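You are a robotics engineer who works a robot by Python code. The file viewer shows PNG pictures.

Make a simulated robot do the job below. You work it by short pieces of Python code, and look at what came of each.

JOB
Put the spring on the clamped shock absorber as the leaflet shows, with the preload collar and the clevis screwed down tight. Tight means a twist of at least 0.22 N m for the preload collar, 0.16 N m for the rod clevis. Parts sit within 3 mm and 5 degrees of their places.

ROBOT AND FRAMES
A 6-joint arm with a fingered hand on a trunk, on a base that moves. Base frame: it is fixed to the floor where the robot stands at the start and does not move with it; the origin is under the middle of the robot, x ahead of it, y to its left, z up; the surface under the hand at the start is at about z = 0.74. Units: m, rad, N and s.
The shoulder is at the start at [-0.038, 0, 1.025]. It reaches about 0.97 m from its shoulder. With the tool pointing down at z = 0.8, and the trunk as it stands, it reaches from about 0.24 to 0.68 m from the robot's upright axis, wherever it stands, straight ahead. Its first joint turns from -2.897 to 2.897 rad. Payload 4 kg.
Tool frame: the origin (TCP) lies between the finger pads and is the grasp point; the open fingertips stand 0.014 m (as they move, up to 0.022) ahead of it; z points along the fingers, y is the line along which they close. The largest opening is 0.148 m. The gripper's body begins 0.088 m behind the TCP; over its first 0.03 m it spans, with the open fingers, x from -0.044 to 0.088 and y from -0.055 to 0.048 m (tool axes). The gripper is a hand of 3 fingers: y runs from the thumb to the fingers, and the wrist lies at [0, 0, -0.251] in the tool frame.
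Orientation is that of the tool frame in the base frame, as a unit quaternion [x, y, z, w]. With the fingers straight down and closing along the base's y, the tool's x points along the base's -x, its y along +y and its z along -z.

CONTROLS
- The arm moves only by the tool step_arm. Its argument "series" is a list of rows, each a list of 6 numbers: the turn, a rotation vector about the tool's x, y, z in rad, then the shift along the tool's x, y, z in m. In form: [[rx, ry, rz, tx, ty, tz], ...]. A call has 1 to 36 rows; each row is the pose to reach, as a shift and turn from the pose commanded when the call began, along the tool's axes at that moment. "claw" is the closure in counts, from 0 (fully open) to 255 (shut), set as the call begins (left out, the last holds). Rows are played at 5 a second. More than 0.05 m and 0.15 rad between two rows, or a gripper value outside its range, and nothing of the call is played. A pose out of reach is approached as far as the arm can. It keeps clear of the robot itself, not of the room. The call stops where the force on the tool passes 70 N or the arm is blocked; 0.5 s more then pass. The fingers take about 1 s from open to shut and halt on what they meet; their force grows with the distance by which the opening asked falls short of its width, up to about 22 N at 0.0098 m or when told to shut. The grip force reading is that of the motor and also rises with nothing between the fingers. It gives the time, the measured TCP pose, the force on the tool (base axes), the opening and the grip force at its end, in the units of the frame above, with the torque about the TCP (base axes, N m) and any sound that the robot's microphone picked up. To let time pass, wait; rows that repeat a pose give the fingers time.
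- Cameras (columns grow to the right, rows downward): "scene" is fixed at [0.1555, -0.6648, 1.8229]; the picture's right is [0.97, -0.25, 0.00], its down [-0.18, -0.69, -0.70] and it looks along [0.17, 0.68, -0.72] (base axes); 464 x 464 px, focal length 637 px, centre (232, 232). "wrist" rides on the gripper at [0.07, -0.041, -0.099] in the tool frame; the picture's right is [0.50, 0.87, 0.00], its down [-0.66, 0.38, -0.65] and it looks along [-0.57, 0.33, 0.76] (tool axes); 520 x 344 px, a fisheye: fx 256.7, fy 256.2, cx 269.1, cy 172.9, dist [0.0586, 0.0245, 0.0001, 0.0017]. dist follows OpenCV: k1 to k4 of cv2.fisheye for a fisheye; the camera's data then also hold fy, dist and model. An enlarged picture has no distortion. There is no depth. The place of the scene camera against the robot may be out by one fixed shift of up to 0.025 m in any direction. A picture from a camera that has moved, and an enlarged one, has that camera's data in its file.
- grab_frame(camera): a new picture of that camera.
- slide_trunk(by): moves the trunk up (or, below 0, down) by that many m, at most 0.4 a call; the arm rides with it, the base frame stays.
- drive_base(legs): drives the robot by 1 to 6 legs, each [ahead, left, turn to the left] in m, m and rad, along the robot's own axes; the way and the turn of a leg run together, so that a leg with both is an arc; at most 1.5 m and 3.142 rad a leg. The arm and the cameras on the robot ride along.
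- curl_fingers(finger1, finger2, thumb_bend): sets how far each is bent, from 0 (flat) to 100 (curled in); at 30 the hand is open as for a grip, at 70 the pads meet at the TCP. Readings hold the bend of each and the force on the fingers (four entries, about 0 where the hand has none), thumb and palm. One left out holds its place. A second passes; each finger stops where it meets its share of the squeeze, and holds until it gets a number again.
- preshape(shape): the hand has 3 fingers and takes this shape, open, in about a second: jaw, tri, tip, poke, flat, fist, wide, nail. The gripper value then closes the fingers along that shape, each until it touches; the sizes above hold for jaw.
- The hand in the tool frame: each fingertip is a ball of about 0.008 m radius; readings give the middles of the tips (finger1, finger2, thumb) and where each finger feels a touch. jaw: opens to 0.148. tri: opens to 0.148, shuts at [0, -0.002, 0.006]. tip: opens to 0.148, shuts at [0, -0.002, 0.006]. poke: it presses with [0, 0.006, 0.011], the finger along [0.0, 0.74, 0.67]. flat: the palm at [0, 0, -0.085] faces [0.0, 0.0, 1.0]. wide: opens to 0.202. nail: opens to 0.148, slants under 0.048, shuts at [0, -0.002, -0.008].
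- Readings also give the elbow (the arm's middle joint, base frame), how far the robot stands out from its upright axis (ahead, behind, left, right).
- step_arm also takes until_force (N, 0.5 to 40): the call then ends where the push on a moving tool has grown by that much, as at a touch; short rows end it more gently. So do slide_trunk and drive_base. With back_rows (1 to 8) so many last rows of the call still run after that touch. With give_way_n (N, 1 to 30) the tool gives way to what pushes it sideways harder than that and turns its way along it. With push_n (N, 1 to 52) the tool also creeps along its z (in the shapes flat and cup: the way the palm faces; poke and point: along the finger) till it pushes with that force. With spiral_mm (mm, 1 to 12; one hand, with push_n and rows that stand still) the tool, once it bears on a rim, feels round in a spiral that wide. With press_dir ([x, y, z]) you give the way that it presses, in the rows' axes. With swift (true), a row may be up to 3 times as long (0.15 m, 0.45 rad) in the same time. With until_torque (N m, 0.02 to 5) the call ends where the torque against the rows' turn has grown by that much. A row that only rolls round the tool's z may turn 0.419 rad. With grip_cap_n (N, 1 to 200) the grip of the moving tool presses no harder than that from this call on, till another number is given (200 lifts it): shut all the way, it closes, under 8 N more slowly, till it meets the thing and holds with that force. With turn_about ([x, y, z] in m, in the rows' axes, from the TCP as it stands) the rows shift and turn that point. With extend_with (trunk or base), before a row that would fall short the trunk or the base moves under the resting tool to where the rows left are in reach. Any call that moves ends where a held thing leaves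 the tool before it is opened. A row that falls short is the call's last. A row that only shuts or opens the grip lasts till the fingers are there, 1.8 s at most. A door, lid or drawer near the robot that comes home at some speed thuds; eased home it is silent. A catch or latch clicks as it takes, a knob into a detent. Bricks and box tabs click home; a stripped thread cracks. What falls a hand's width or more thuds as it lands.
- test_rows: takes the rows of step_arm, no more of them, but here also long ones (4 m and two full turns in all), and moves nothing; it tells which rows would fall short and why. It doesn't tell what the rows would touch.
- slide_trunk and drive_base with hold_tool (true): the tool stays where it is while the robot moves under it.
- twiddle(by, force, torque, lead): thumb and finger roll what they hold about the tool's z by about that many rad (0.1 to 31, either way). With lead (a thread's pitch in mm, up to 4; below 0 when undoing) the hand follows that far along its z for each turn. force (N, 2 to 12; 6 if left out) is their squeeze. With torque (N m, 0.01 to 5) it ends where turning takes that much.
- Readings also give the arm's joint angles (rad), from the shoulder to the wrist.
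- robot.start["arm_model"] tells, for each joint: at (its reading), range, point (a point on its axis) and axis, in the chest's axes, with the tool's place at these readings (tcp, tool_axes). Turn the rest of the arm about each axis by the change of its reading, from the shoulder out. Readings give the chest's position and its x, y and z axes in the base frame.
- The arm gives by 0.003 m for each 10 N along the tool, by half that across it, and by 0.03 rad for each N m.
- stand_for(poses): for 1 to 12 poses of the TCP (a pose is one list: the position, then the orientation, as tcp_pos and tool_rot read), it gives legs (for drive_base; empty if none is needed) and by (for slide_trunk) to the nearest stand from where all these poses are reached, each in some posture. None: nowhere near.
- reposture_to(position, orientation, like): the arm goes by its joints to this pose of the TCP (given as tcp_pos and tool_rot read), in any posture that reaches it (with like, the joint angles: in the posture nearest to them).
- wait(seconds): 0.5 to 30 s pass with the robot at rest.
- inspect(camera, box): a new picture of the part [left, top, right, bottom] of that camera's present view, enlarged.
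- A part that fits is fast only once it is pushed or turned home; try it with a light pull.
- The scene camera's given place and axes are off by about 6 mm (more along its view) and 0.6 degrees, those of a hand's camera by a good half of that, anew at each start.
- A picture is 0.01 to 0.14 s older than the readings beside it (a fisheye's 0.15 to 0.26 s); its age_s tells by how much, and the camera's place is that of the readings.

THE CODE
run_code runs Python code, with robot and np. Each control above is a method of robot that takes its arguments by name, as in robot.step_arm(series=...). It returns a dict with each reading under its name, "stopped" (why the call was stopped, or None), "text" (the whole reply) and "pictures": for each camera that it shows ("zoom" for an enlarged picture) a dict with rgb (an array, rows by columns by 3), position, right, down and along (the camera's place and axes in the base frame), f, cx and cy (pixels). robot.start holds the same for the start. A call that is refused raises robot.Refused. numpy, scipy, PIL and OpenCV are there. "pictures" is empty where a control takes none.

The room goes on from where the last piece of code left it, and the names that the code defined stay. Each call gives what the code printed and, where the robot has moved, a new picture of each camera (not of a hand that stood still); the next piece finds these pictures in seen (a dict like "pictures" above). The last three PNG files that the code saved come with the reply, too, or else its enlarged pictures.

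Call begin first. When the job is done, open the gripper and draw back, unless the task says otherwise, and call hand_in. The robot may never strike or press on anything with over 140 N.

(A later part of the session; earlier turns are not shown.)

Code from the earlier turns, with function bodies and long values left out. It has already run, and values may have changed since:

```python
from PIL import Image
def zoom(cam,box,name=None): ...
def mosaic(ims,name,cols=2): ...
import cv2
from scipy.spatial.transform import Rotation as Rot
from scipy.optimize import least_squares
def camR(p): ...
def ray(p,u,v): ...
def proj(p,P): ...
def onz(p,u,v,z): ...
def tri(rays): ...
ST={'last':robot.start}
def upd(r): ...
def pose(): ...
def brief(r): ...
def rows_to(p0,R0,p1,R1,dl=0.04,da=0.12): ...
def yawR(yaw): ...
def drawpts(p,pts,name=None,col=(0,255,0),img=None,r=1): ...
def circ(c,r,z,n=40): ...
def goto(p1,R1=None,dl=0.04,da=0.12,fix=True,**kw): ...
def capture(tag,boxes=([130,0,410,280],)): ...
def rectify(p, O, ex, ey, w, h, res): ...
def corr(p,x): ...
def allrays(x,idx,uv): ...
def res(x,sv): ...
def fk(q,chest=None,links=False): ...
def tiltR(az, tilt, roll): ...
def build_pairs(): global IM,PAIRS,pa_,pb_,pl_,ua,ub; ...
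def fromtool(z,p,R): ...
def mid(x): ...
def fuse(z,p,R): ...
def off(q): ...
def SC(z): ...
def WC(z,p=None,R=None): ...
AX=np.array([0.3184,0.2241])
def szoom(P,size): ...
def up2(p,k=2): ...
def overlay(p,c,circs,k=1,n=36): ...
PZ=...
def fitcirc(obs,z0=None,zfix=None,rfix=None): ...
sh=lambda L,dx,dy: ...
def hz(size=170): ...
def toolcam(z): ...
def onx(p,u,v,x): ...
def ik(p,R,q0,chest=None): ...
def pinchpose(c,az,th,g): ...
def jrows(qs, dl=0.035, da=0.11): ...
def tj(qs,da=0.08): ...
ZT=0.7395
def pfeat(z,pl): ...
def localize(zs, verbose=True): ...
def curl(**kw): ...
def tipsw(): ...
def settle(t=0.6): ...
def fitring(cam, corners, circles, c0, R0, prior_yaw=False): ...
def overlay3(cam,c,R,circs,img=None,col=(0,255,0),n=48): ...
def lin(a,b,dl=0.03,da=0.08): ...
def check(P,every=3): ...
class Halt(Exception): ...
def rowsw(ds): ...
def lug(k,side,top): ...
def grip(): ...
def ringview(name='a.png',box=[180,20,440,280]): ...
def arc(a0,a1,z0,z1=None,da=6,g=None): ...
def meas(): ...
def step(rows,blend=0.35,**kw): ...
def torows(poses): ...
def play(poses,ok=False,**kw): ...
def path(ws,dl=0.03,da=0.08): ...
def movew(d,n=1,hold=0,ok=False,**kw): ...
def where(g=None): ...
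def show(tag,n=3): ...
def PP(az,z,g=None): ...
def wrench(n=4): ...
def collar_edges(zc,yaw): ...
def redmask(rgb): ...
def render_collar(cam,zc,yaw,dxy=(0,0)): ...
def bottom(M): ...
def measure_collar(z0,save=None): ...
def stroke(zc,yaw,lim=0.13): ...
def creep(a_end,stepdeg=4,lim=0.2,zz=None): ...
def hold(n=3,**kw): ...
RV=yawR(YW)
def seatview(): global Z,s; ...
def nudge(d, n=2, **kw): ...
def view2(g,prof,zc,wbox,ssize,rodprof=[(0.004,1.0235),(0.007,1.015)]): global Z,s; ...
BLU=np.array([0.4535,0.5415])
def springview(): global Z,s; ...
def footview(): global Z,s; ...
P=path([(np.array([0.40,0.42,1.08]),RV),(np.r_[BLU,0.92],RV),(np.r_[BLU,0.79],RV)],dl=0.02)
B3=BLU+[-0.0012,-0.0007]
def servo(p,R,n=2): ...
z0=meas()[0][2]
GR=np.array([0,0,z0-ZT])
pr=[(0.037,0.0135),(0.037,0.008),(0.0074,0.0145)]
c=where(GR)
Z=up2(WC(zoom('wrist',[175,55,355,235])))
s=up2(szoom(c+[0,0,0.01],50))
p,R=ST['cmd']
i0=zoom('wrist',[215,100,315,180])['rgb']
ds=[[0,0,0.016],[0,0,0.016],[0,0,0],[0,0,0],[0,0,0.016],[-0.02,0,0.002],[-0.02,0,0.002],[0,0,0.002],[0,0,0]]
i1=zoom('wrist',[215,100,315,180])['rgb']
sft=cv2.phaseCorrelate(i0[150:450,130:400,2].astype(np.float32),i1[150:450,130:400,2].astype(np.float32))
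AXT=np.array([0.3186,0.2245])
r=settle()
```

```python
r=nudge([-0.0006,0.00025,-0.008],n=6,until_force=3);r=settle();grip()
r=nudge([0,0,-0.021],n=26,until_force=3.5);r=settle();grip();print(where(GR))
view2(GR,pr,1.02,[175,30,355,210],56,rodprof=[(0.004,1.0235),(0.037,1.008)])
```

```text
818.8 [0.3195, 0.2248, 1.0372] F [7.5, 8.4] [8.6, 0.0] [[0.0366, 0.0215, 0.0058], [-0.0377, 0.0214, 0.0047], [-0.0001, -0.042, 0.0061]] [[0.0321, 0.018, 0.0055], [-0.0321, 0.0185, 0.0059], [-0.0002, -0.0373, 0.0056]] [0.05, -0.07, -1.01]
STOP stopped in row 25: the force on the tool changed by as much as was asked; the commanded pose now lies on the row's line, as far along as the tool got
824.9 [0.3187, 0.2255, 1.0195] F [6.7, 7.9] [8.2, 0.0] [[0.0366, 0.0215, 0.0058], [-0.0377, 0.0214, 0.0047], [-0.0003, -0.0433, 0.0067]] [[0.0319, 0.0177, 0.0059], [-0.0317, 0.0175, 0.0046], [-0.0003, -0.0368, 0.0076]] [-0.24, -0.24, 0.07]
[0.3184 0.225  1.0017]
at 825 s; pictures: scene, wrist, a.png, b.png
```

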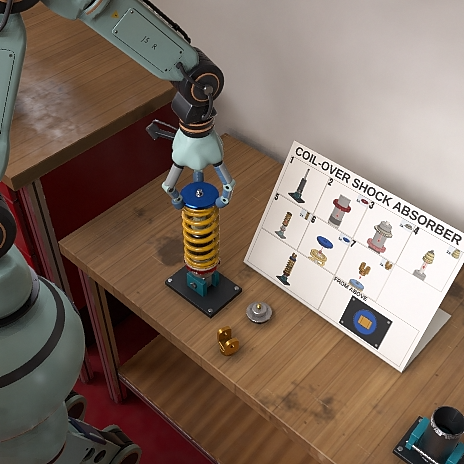

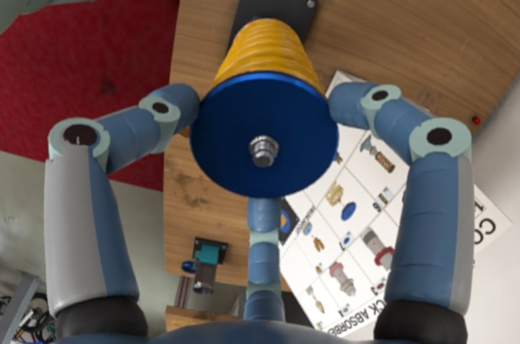

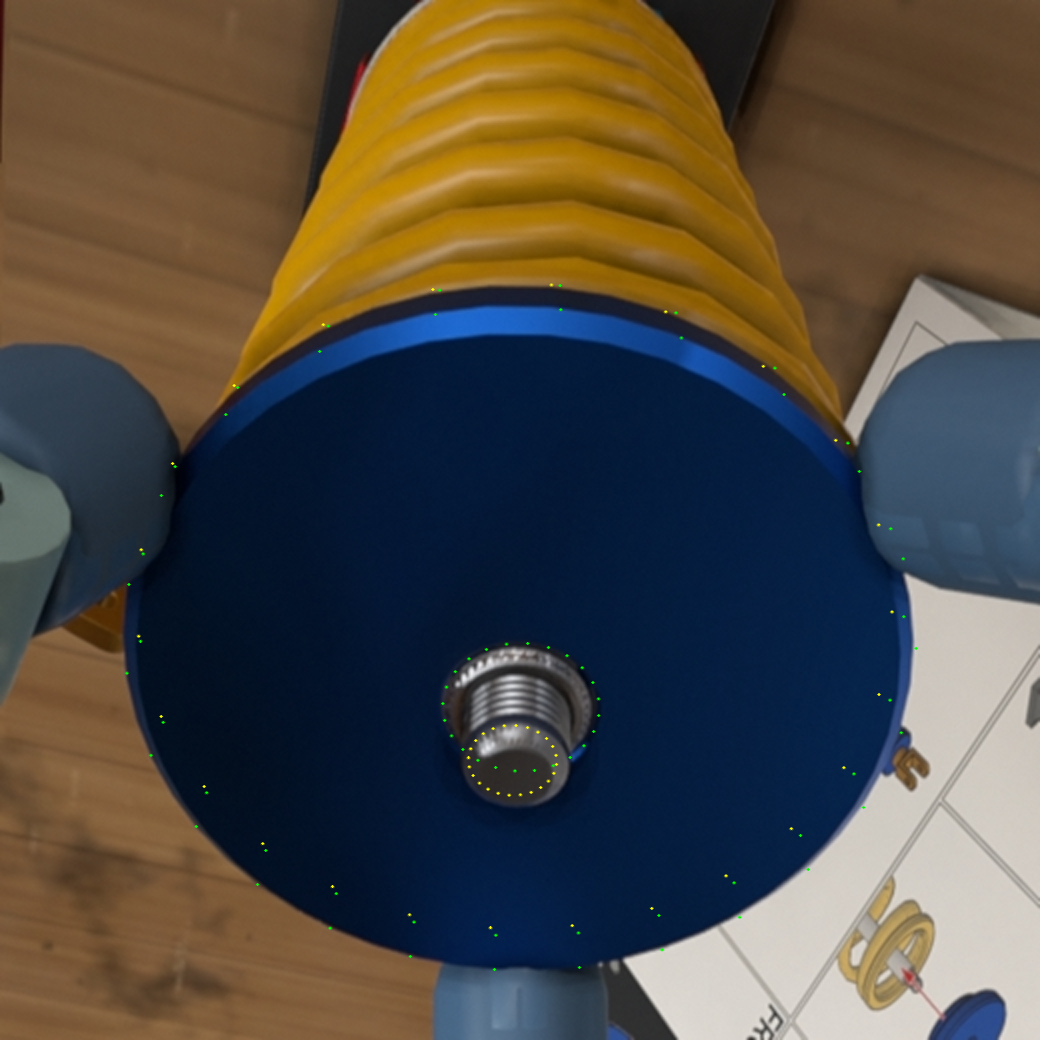

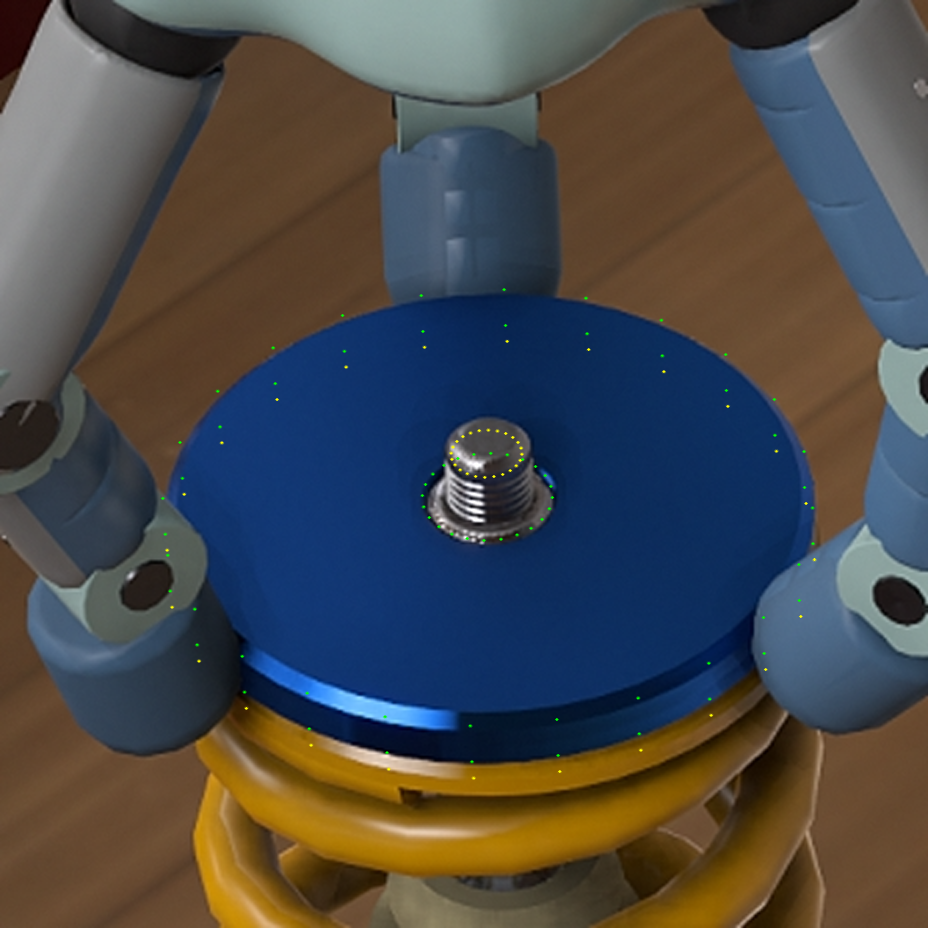

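```python
r=nudge([0,0,-0.0018],n=3,until_force=5);r=settle();grip()
r=nudge([0,0,0.0008],n=1)
r=hold(7,claw=100);print(r['finger forces'],r['grip_width']);ST['cmd']=meas()
r=play(path([(np.r_[AXT,1.09],RV)],dl=0.012));r=settle()
s=up2(szoom([*AX,1.015],50));Image.fromarray(overlay3(s,np.r_[AX,1.001],Rot.identity(),pr,n=24)).save('c.png')
CLV=np.array([0.3323,0.0549])
P=path([(np.r_[CLV+[0.02,-0.02],1.09],RV),(np.r_[CLV+[0.02,-0.02],0.84],RV)],dl=0.02);check(P,4)
print(robot.test_rows(series=torows(P))['text'])
```

```text
STOP stopped in row 4: the force on the tool changed by as much as was asked; the commanded pose now lies on the row's line, as far along as the tool got
827.0 [0.3186, 0.2255, 1.0193] F [6.9, 7.8] [8.1, 0.0] [[0.0366, 0.0215, 0.0058], [-0.0377, 0.0214, 0.0047], [-0.0006, -0.0423, 0.0062]] [[0.0321, 0.0159, 0.0057], [-0.0321, 0.0173, 0.0055], [0.0004, -0.0369, 0.0049]] [0.11, -0.04, 1.33]
[0.1, 0.0, 0.0, 0.0, 0.0, 0.0] 0.0896
0 [0.322 0.205 1.091] [ 0.39  0.07  2.07  0.04  0.92 -0.13] 0.0 arm-rod 0.207
4 [0.335 0.129 1.09 ] [ 0.6   0.08  2.07  0.06  0.92 -0.35] 0.0 arm-rod 0.228
8 [0.349 0.054 1.09 ] [ 0.79  0.13  2.02  0.08  0.93 -0.55] 0.0 arm-rod 0.269
12 [0.352 0.035 1.032] [ 0.82  0.24  2.07  0.1   0.78 -0.61] 0.0 arm-rod 0.243
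16 [0.352 0.035 0.955] [ 0.81  0.39  2.12  0.12  0.57 -0.63] 0.0 arm-rod 0.205
20 [0.352 0.035 0.878] [ 0.8   0.57  2.13  0.18  0.38 -0.68] 0.0 arm-rod 0.192
22 [0.352 0.035 0.84 ] [ 0.79  0.67  2.11  0.22  0.3  -0.72] 0.0 arm-rod 0.192
every row is in reach
fingertips at the last pose, as now bent (base frame): [[0.362, 0.089, 0.833], [0.393, 0.002, 0.832], [0.303, 0.018, 0.832]]
at 832 s; pictures: scene, wrist, c.png
```

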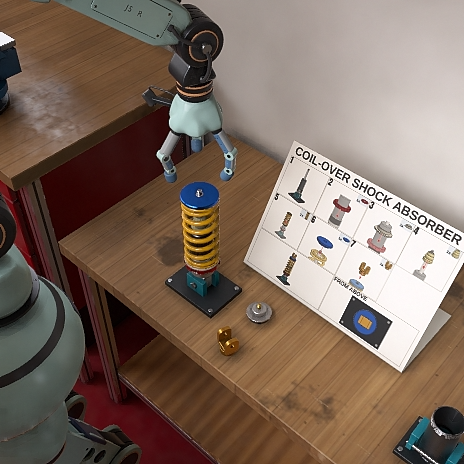

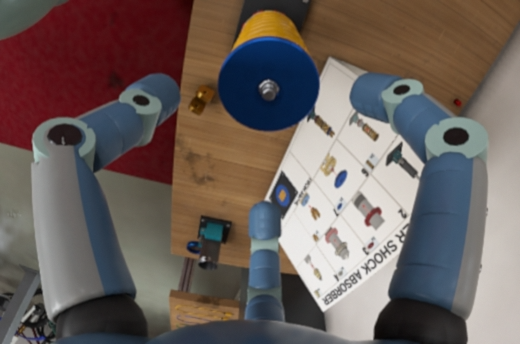

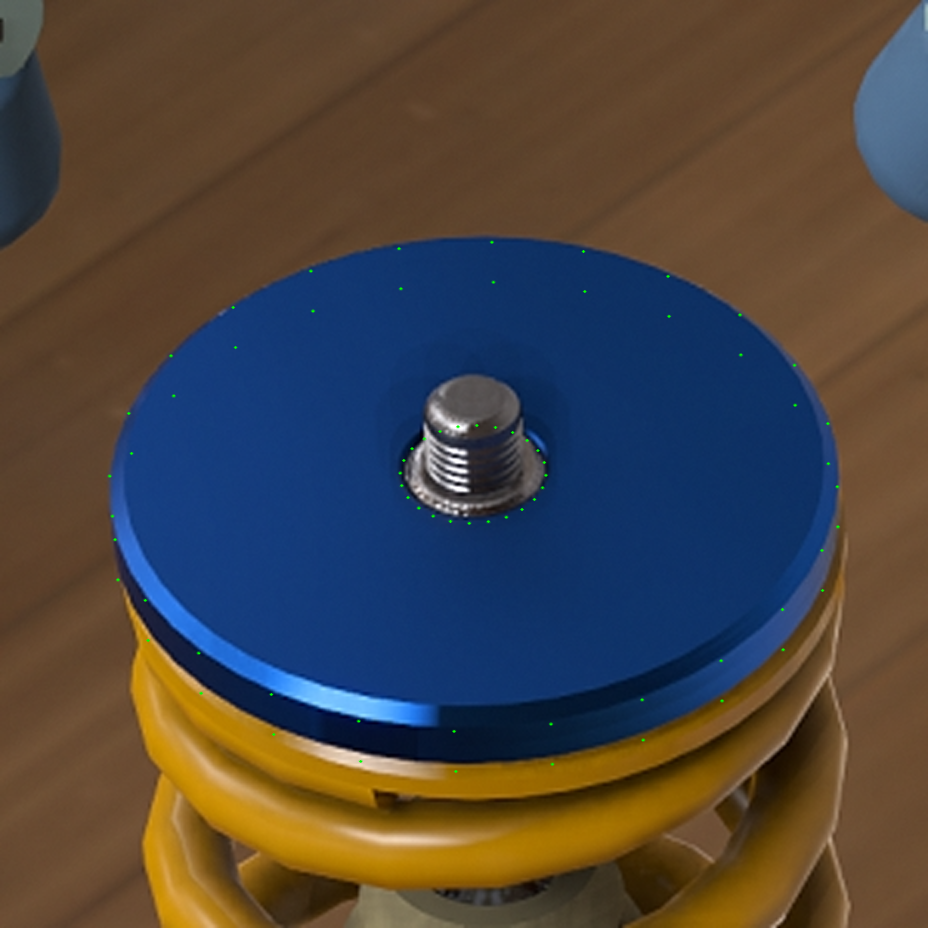

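```python
import inspect as _i
print(pose())
```

```text
(array([0.3173, 0.2223, 1.0914]), Rotation.from_matrix(array([[-0.3454,  0.9385,  0.0005],
                            [ 0.9385,  0.3454, -0.0028],
                            [-0.0028, -0.0005, -1.    ]])))
at 832 s; pictures: none, as the robot has not moved
```

```python
s=szoom([*CLV,0.765],70); Image.fromarray(up2(s)['rgb']).save('a.png')
r=robot.grab_frame(camera='scene'); Image.fromarray(r['pictures']['scene']['rgb']).resize((928,928),Image.LANCZOS).save('b.png')
r=robot.grab_frame(camera='wrist'); Image.fromarray(r['pictures']['wrist']['rgb']).resize((1040,688),Image.LANCZOS).save('c.png')
print(PZ.keys()); print(len(P)); check(P)
```

```text
dict_keys(['collar', 'bump', 'seat', 'spring', 'clevis', 'blue'])
23
0 [0.322 0.205 1.091] [ 0.39  0.07  2.07  0.04  0.92 -0.13] 0.0 arm-rod 0.207
3 [0.332 0.148 1.09 ] [ 0.55  0.07  2.07  0.06  0.92 -0.3 ] 0.0 arm-rod 0.22
6 [0.342 0.092 1.09 ] [ 0.69  0.1   2.05  0.07  0.92 -0.45] 0.0 arm-rod 0.246
9 [0.352 0.035 1.09 ] [ 0.83  0.15  2.    0.09  0.94 -0.6 ] 0.0 arm-rod 0.282
12 [0.352 0.035 1.032] [ 0.82  0.24  2.07  0.1   0.78 -0.61] 0.0 arm-rod 0.243
15 [0.352 0.035 0.975] [ 0.81  0.35  2.11  0.12  0.62 -0.62] 0.0 arm-rod 0.213
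18 [0.352 0.035 0.917] [ 0.8   0.48  2.13  0.15  0.47 -0.65] 0.0 arm-rod 0.195
21 [0.352 0.035 0.859] [ 0.8   0.62  2.12  0.2   0.34 -0.7 ] 0.0 arm-rod 0.192
22 [0.352 0.035 0.84 ] [ 0.79  0.67  2.11  0.22  0.3  -0.72] 0.0 arm-rod 0.192
at 832 s; pictures: a.png, b.png, c.png
```

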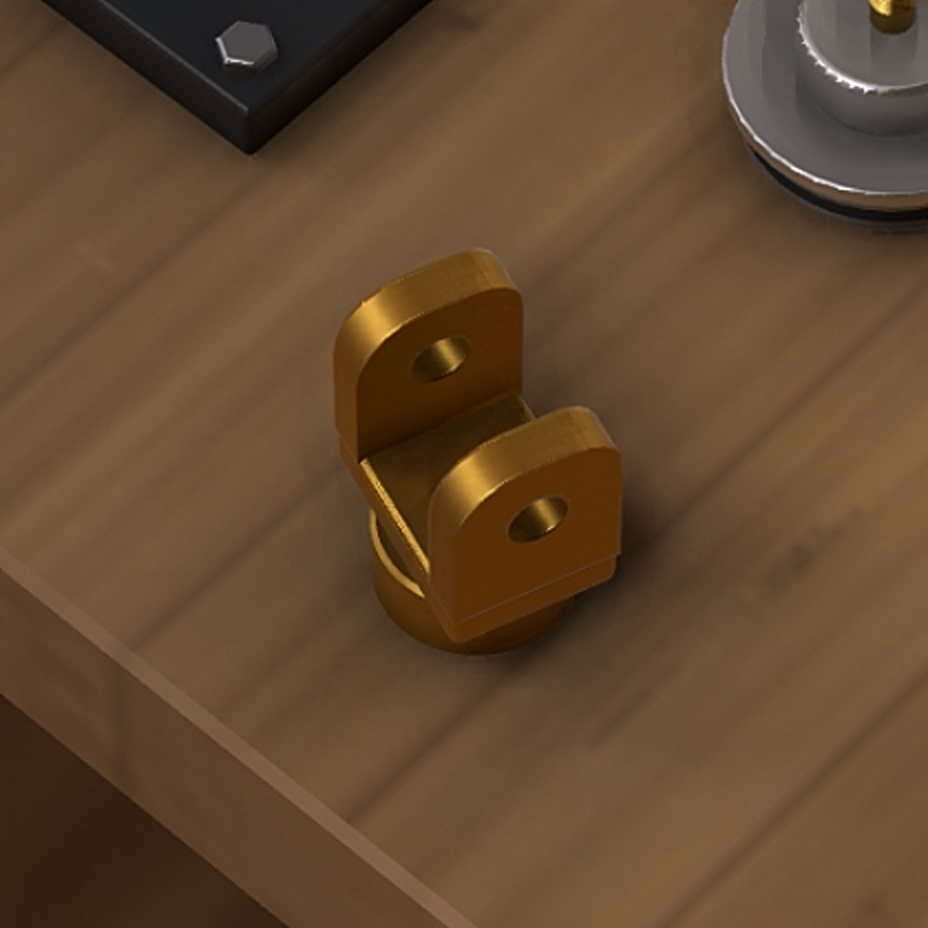

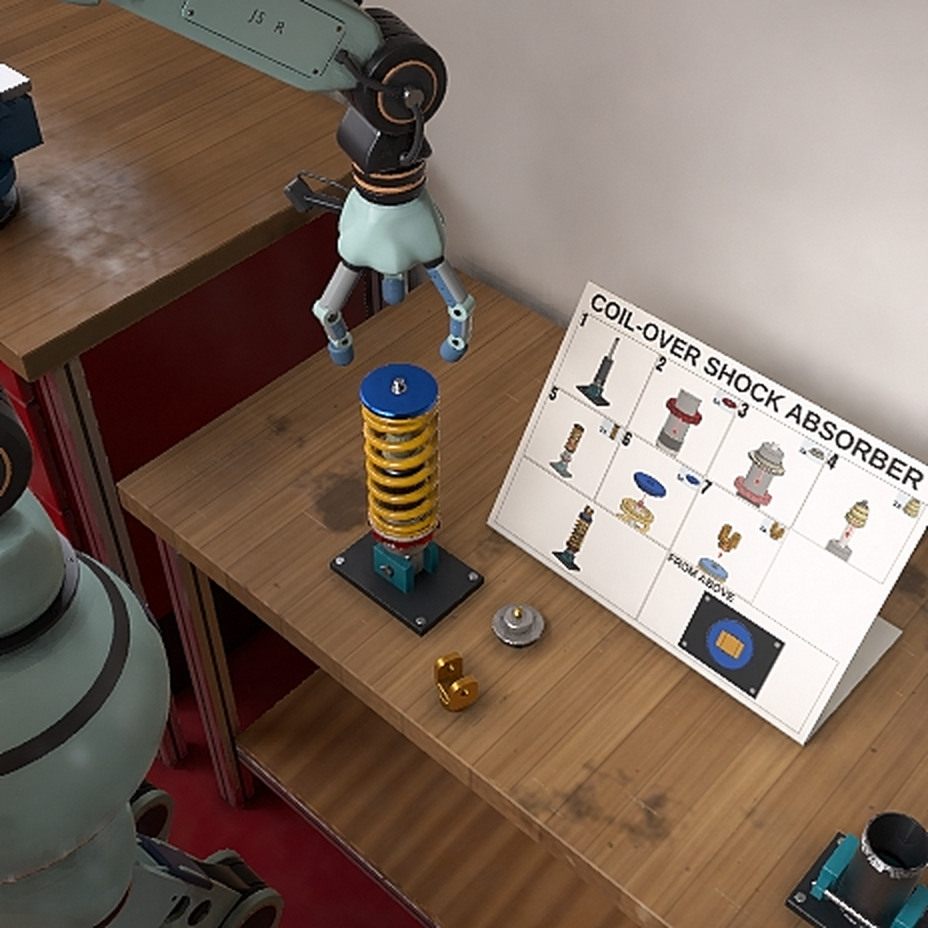

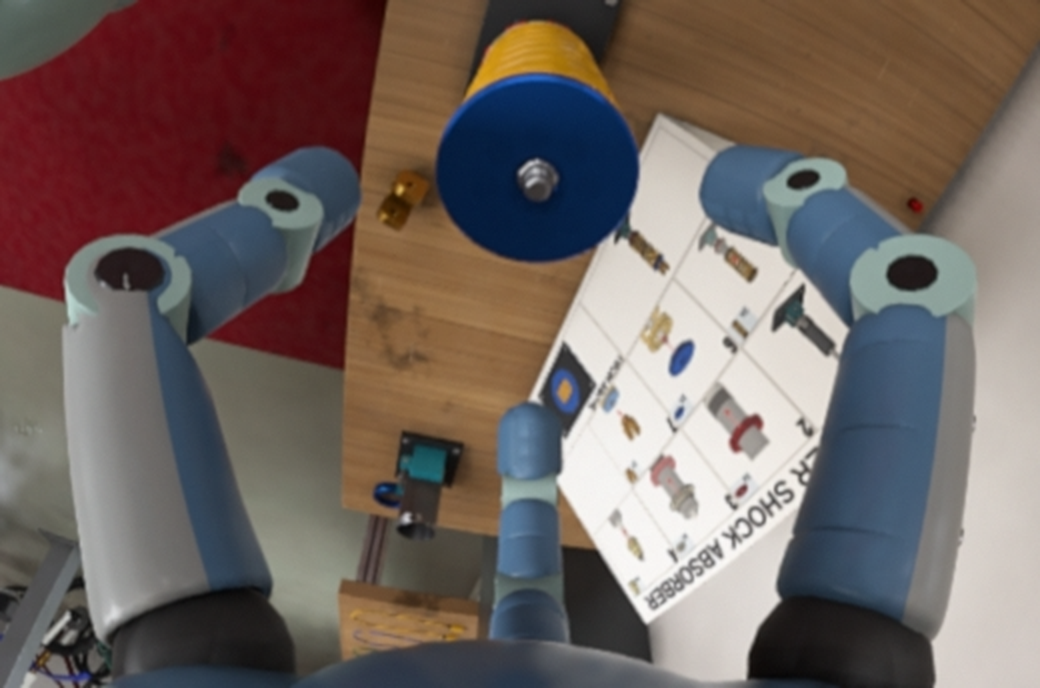

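```python
for b,n in (([325,240,405,320],'a.png'),([330,285,405,360],'b.png'),([255,235,325,305],'c.png')):
    z=zoom('scene',b); Image.fromarray(z['rgb']).resize((928,928),Image.LANCZOS).save(n)
```

```text
at 832 s; pictures: a.png, b.png, c.png
```

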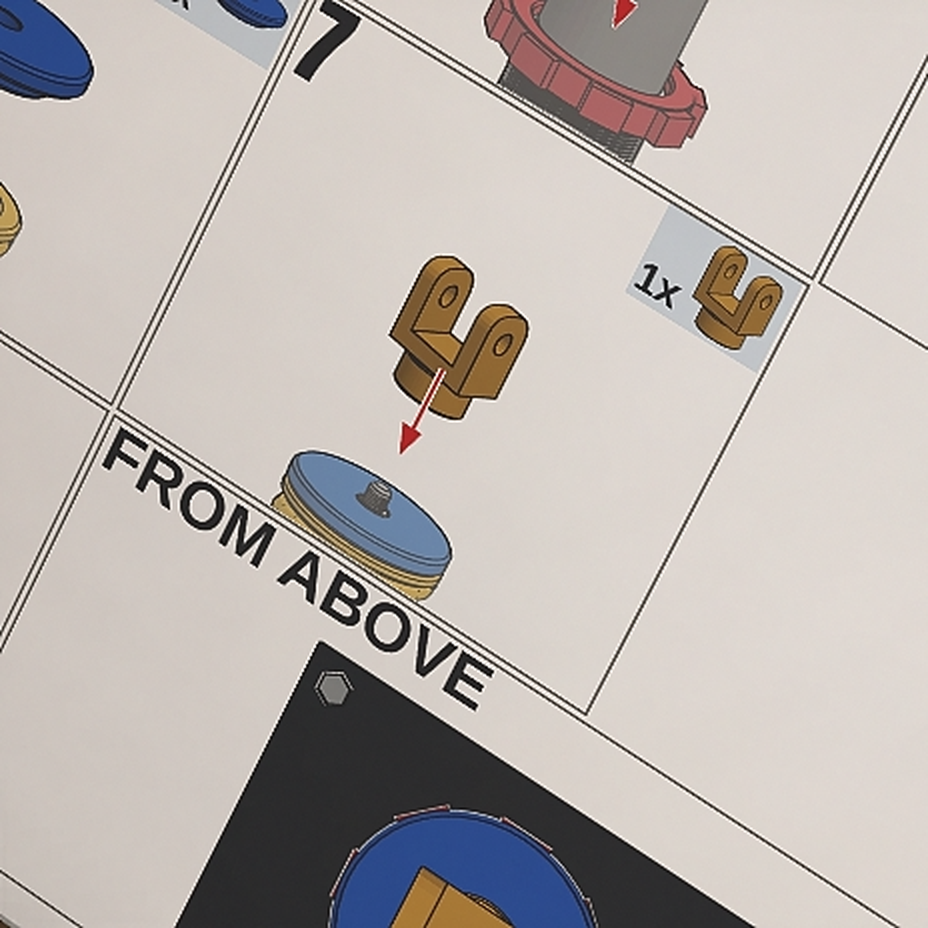

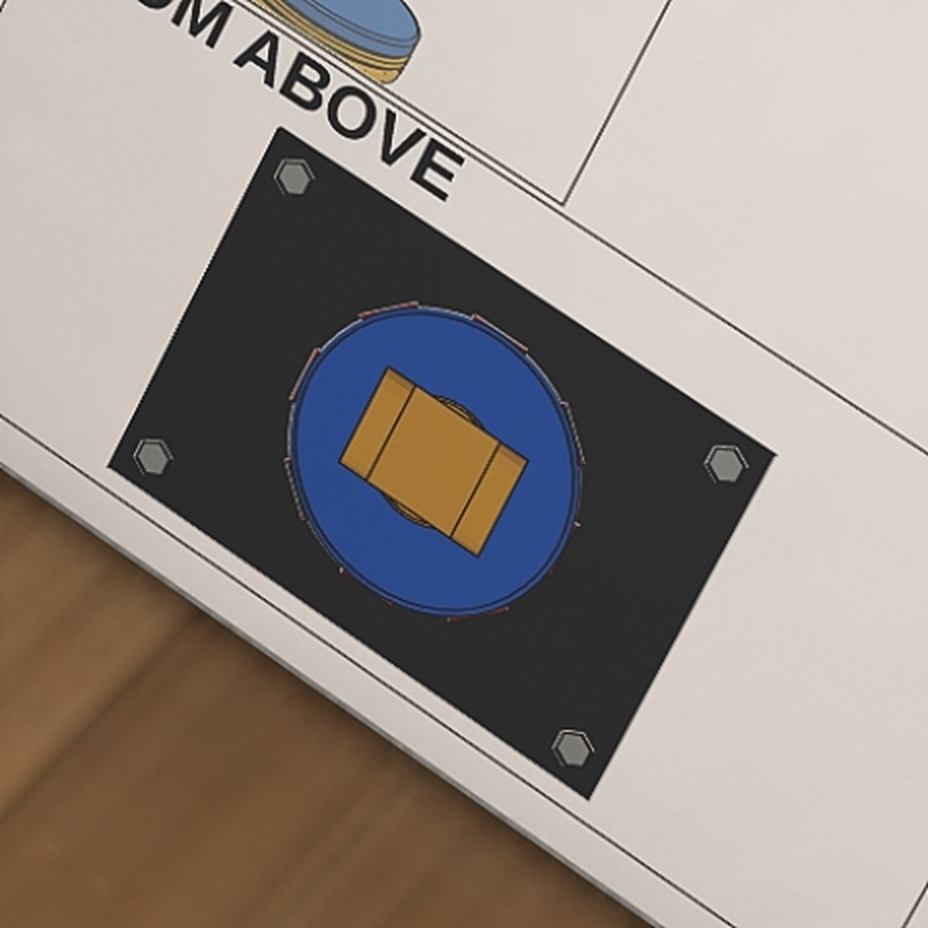

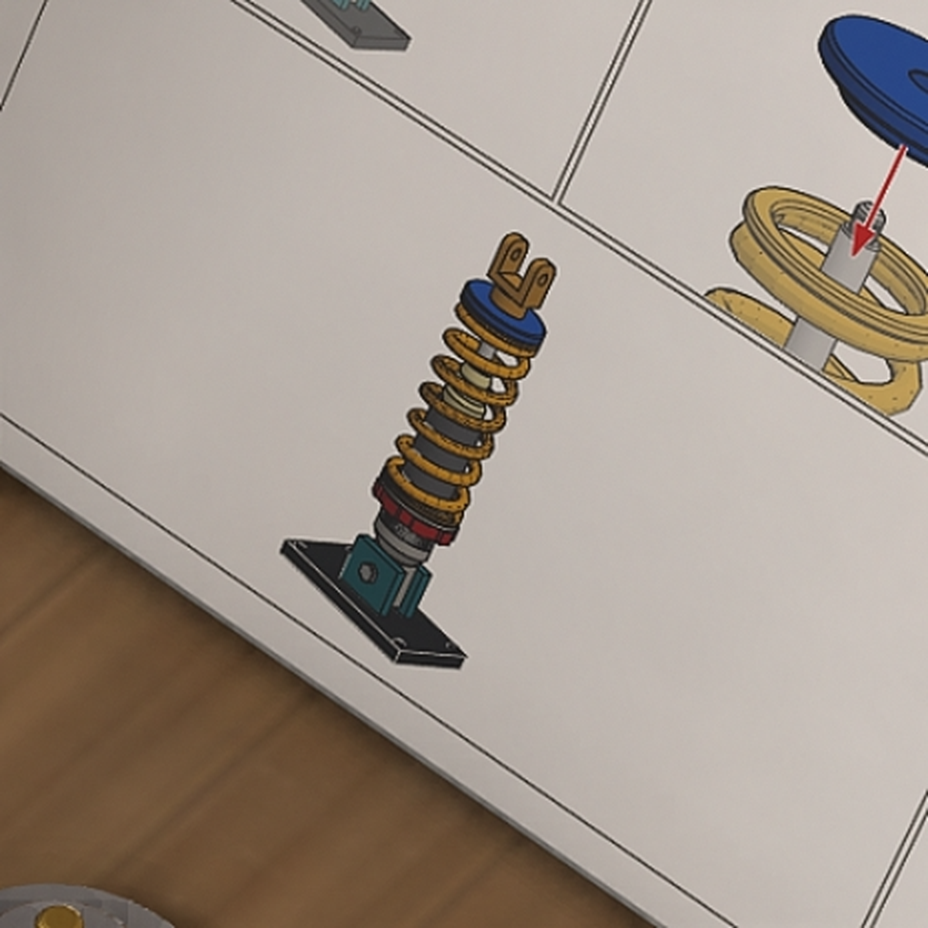

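```python
print(ST['cmd'][0],meas()[0])
r=play(P); r=hold(2)
p,R=meas(); print(p,R.as_quat())
W0=WC(robot.grab_frame(camera='wrist')['pictures']['wrist']) if False else None
raw=robot.grab_frame(camera='wrist')['pictures']['wrist']
print(proj(WC(raw),[*CLV,0.765]))
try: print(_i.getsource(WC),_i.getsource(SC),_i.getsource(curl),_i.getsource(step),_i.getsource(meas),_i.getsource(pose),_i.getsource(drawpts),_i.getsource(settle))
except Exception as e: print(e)
```

```text
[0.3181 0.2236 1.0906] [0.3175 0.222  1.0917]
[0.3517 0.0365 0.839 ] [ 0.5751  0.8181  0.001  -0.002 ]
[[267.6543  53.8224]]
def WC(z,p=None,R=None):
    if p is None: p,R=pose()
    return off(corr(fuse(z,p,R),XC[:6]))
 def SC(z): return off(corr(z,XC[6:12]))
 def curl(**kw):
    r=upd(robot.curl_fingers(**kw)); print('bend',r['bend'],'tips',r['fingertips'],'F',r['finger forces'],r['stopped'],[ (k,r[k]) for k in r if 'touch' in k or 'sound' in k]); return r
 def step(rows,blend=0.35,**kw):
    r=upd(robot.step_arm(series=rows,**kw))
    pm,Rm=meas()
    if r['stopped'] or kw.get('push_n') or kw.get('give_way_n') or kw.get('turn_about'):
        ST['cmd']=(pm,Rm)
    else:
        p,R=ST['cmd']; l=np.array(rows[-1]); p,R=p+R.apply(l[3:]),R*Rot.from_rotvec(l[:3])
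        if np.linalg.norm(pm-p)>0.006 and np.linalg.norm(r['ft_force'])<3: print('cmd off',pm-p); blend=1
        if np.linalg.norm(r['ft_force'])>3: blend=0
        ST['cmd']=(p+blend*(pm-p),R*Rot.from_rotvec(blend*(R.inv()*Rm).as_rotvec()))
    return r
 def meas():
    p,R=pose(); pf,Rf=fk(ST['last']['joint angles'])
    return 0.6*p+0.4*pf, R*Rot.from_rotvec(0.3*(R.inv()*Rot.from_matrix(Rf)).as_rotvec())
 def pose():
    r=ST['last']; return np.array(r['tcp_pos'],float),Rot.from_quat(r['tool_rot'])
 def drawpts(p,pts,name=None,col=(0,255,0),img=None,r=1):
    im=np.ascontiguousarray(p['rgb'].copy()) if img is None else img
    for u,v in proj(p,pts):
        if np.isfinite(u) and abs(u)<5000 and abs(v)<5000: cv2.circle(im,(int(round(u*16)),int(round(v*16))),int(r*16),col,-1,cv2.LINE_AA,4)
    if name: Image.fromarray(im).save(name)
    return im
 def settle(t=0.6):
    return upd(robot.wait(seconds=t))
at 837 s; pictures: scene, wrist
```

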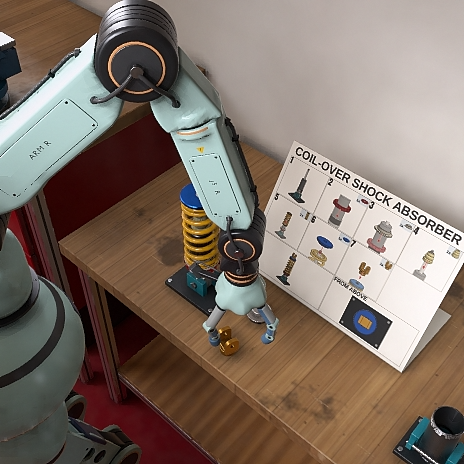

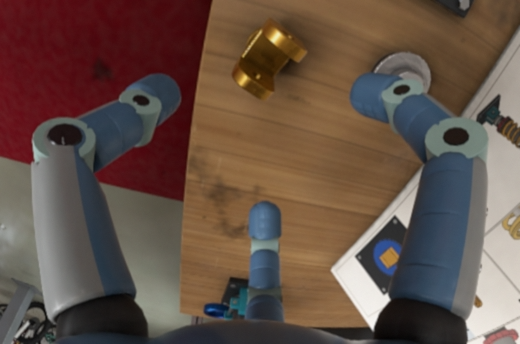

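```python
CW=up2(WC(zoom('wrist',[218,8,322,112]))); CS=up2(szoom([*CLV,0.765],56))
Image.fromarray(CW['rgb']).save('a.png'); Image.fromarray(CS['rgb']).save('b.png'); print(CW['rgb'].shape,CS['rgb'].shape)
```

```text
(1040, 1040, 3) (928, 928, 3)
at 837 s; pictures: a.png, b.png
```

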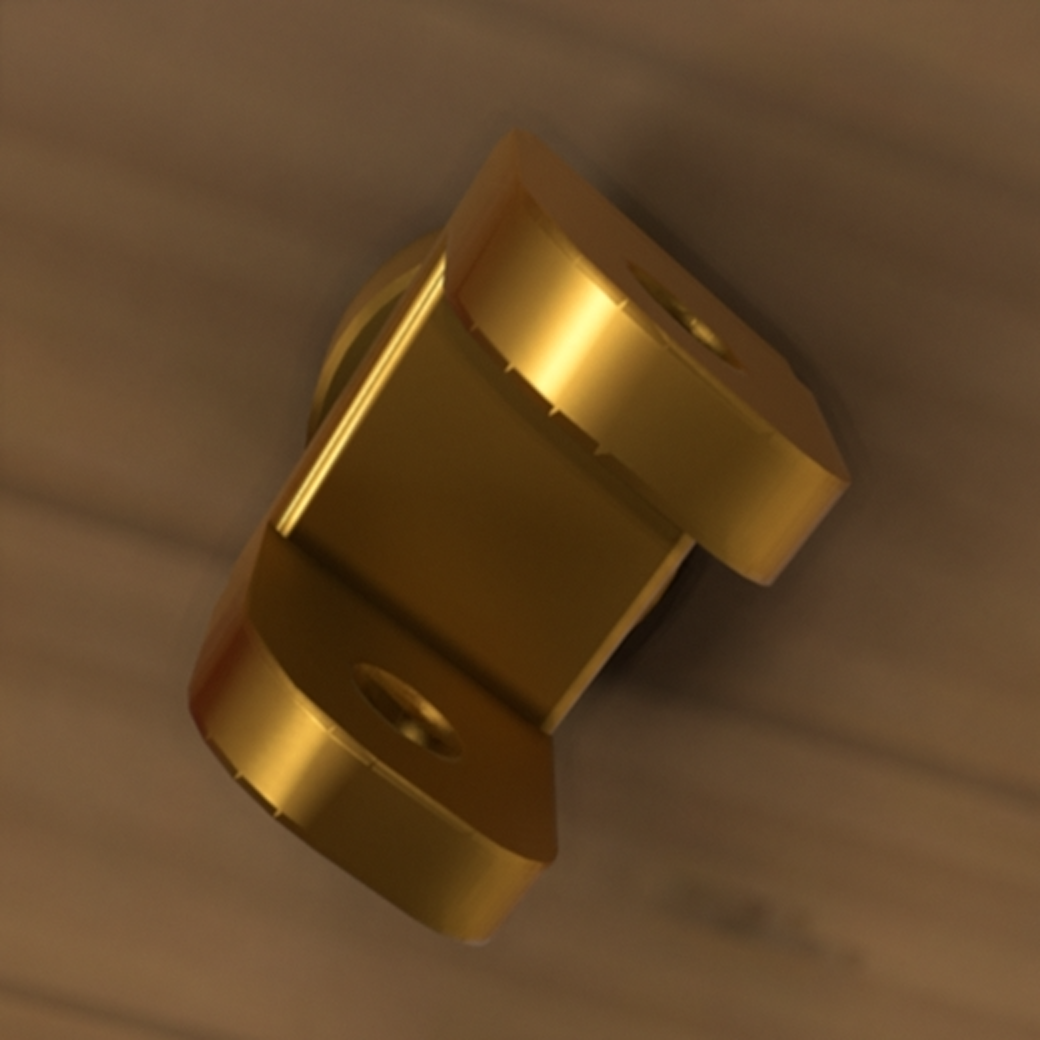

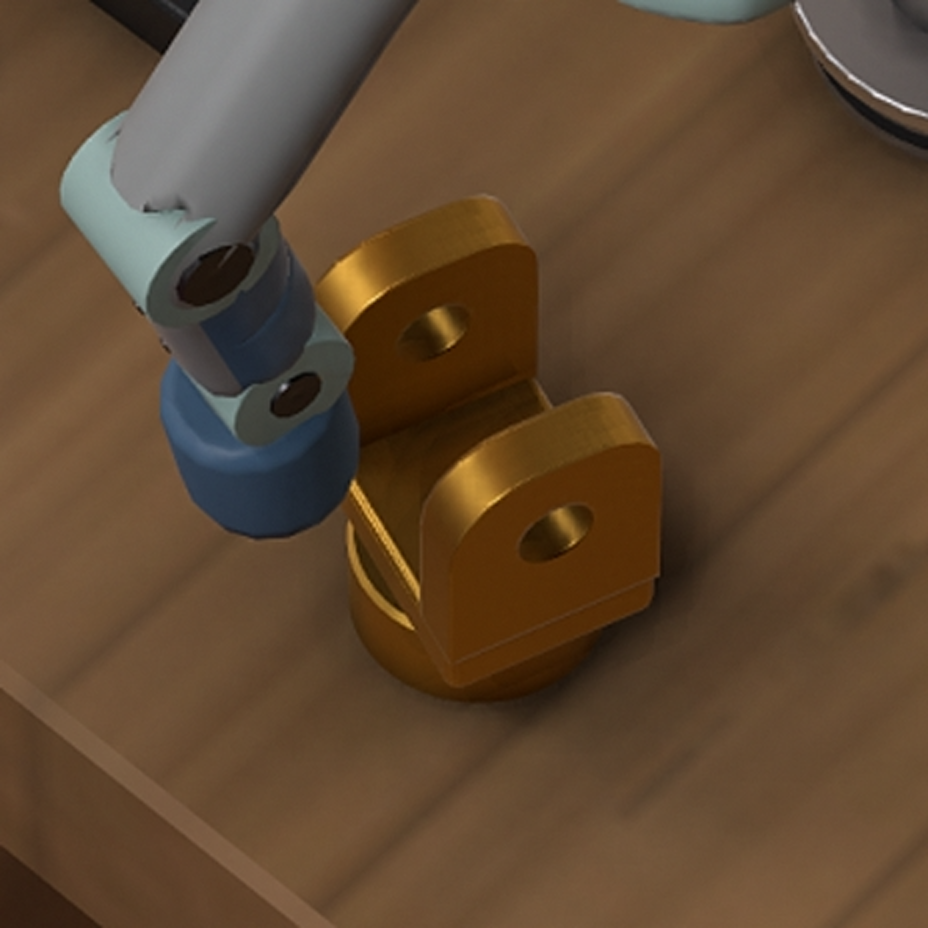

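```python
def clv_wire(m):
    L,l,w,z1,z2,zh,H,rb=[m[k] for k in 'L l w z1 z2 zh H rb'.split()]
    pts=[]
    def seg(a,b,n=14): pts.extend(np.linspace(a,b,n))
    rr=m.get('rr',0.010)
    for x in (L,l,-l,-L):
        for sy in (1,-1):
            seg([x,sy*w,z1 if abs(x)==L else z2],[x,sy*w,H-rr])
            for a in np.linspace(0,np.pi/2,8): pts.append([x,sy*(w-rr+rr*np.cos(a)),H-rr+rr*np.sin(a)])
        seg([x,-w+rr,H],[x,w-rr,H],5)
        seg([x,-w,z1 if abs(x)==L else z2],[x,w,z1 if abs(x)==L else z2])
        for a in np.linspace(0,2*np.pi,16,endpoint=False): pts.append([x,0.005*np.cos(a),zh+0.005*np.sin(a)])
    for sy in (1,-1):
        seg([-L,sy*w,z1],[L,sy*w,z1],20); seg([-l,sy*w,z2],[l,sy*w,z2])
    for z in (0,z1-0.001):
        for a in np.linspace(0,2*np.pi,48,endpoint=False): pts.append([rb*np.cos(a),rb*np.sin(a),z])
    return np.array(pts,float)
def feats(x):
    L,l,w,z1,z2,zh,ze=x[3:10]
    S=[((556,532),(L,0,zh)),((435,332),(-l,0,zh)),((452,665),(L,-w,ze)),((659,576),(L,w,ze)),((537,378),(-l,w,z2)),((453,690),(L,-w,z1)),((657,603),(L,w,z1))]
    W=[((683,314),(-L,0,zh)),((408,711),(l,0,zh)),((272,524),(l,-w,z2)),((553,735),(l,w,z2)),((515,128),(-L,-w,z1))]
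    return S,W
def f(x):
    S,W=feats(x);R=Rot.from_euler('z',x[2]);c=np.r_[x[:2],ZT];o=[]
    for uv,X in S:o+=list(proj(CS,c+R.apply(X))[0]-uv)
    for uv,X in W:o+=list(proj(CW,c+x[10:13]+R.apply(X))[0]-uv)
    return np.r_[o,x[10:13]/0.0003]
s=least_squares(f,np.r_[CLV,-1.25,.022,.014,.014,.014,.021,.04,.018,0,0,0],x_scale=[.001,.001,.03]+[.001]*10)
print(np.round(s.x*1000,1),np.degrees(s.x[2]),np.round(s.fun,1))
x=s.x;M=dict(L=x[3],l=x[4],w=x[5],z1=x[6],z2=x[7],zh=x[8],H=x[8]+0.014,rb=0.016)
def ov(cam,c,R,M,name=None,img=None,col=(0,255,0)): return drawpts(cam,c+R.apply(clv_wire(M)),name,img=img,col=col,r=1.0)
ov(CW,np.r_[x[:2],ZT]+x[10:13],Rot.from_euler('z',x[2]),M,'a.png');ov(CS,np.r_[x[:2],ZT],Rot.from_euler('z',x[2]),M,'b.png');XCL=x
```

```text
[  333.     55.3 -1338.6    18.9    13.4    13.8    13.3    18.7    36.7    18.6     0.2     0.      0.1] -76.69377209230115 [ 1.3  1.5 -1.5  1.1  1.   0.2 -0.1 -0.2 -1.8 -0.8  0.   0.2  1.3 -2.1 -0.8  5.3  1.  -0.7  1.   0.4 -2.  -0.9  0.7 -4.8  0.5  0.1  0.2]
at 837 s; pictures: a.png, b.png
```

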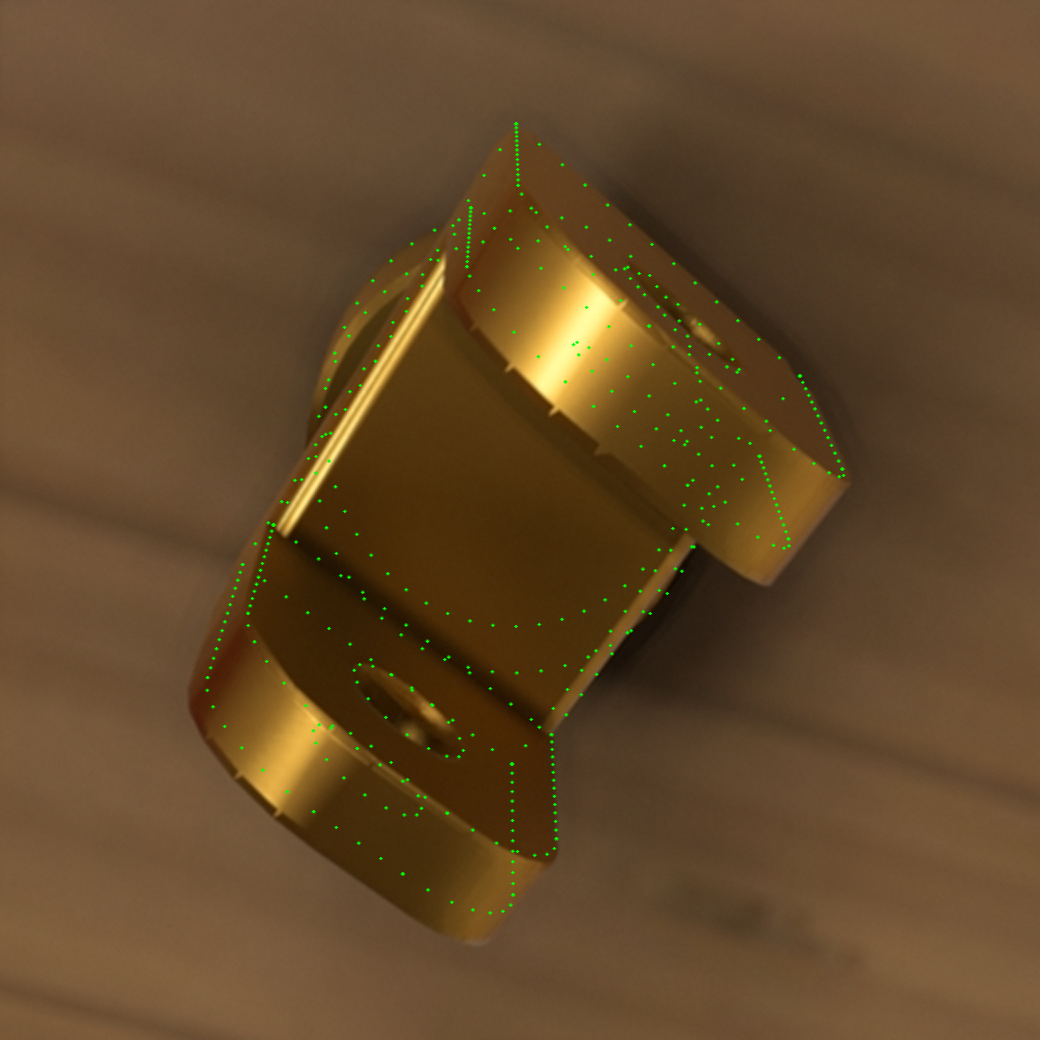

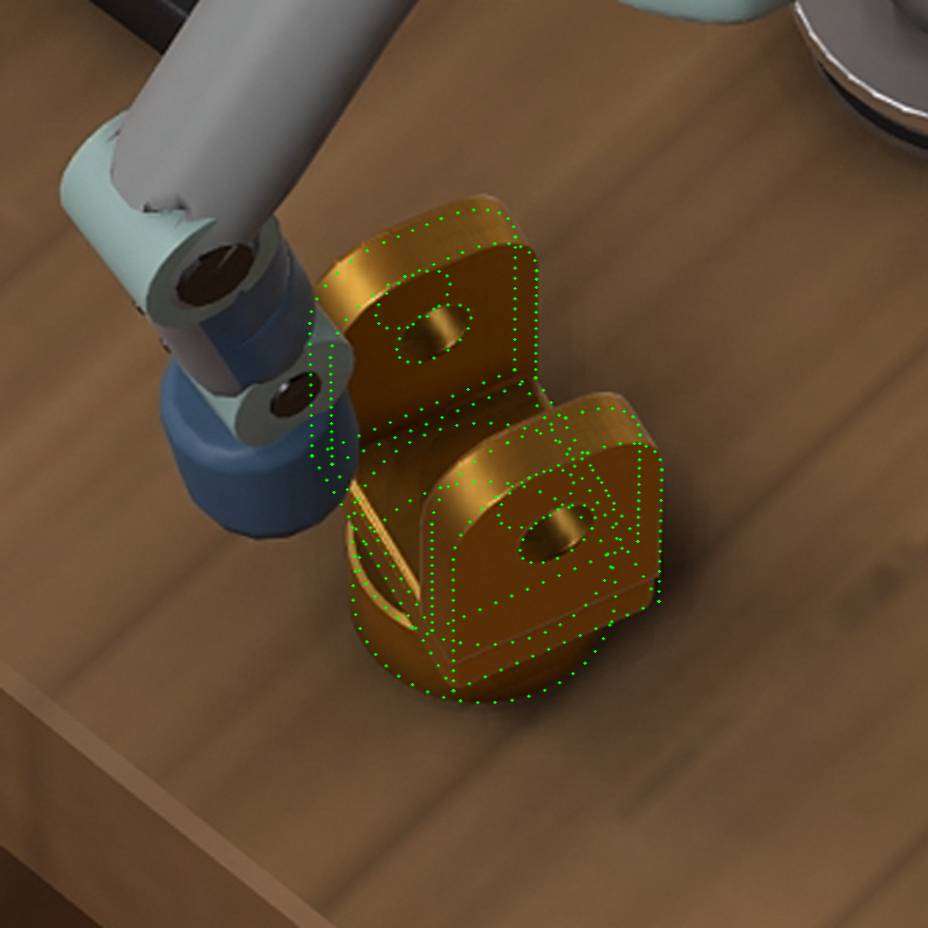

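```python
def f2(x): return np.r_[f(x),(x[3]-x[4]-0.008)/0.00002]
s=least_squares(f2,XCL,x_scale=[.001,.001,.03]+[.001]*10)
print(np.round(s.x*1000,1),np.degrees(s.x[2]),np.round(s.fun,1))
x=s.x;M=dict(L=x[3],l=x[4],w=x[5],z1=x[6],z2=x[7],zh=x[8],H=x[8]+0.014,rb=0.016)
ov(CW,np.r_[x[:2],ZT]+x[10:13],Rot.from_euler('z',x[2]),M,'a.png');ov(CS,np.r_[x[:2],ZT],Rot.from_euler('z',x[2]),M,'b.png');XCL=x
print(ST['last']['fingertips'],ST['last']['bend'])
```

```text
[  332.3    54.9 -1338.6    19.9    11.9    13.7    15.6    21.2    39.     20.8     0.6    -0.4    -0.2] -76.69535976523157 [ 1.1  0.8 -0.5  2.2  1.6 -0.1 -1.   0.1 -1.5 -0.1  0.7 -0.4  0.5 -2.1 -0.5  5.3  0.9 -0.3  0.5  0.4 -1.6 -0.3  0.5 -5.9  2.1 -1.3 -0.7 -0.1]
[[0.0455, 0.0273, 0.0061], [-0.0464, 0.0259, 0.0058], [-0.0007, -0.0532, 0.0063]] [45.0, 46.0, 45.0]
at 837 s; pictures: a.png, b.png
```

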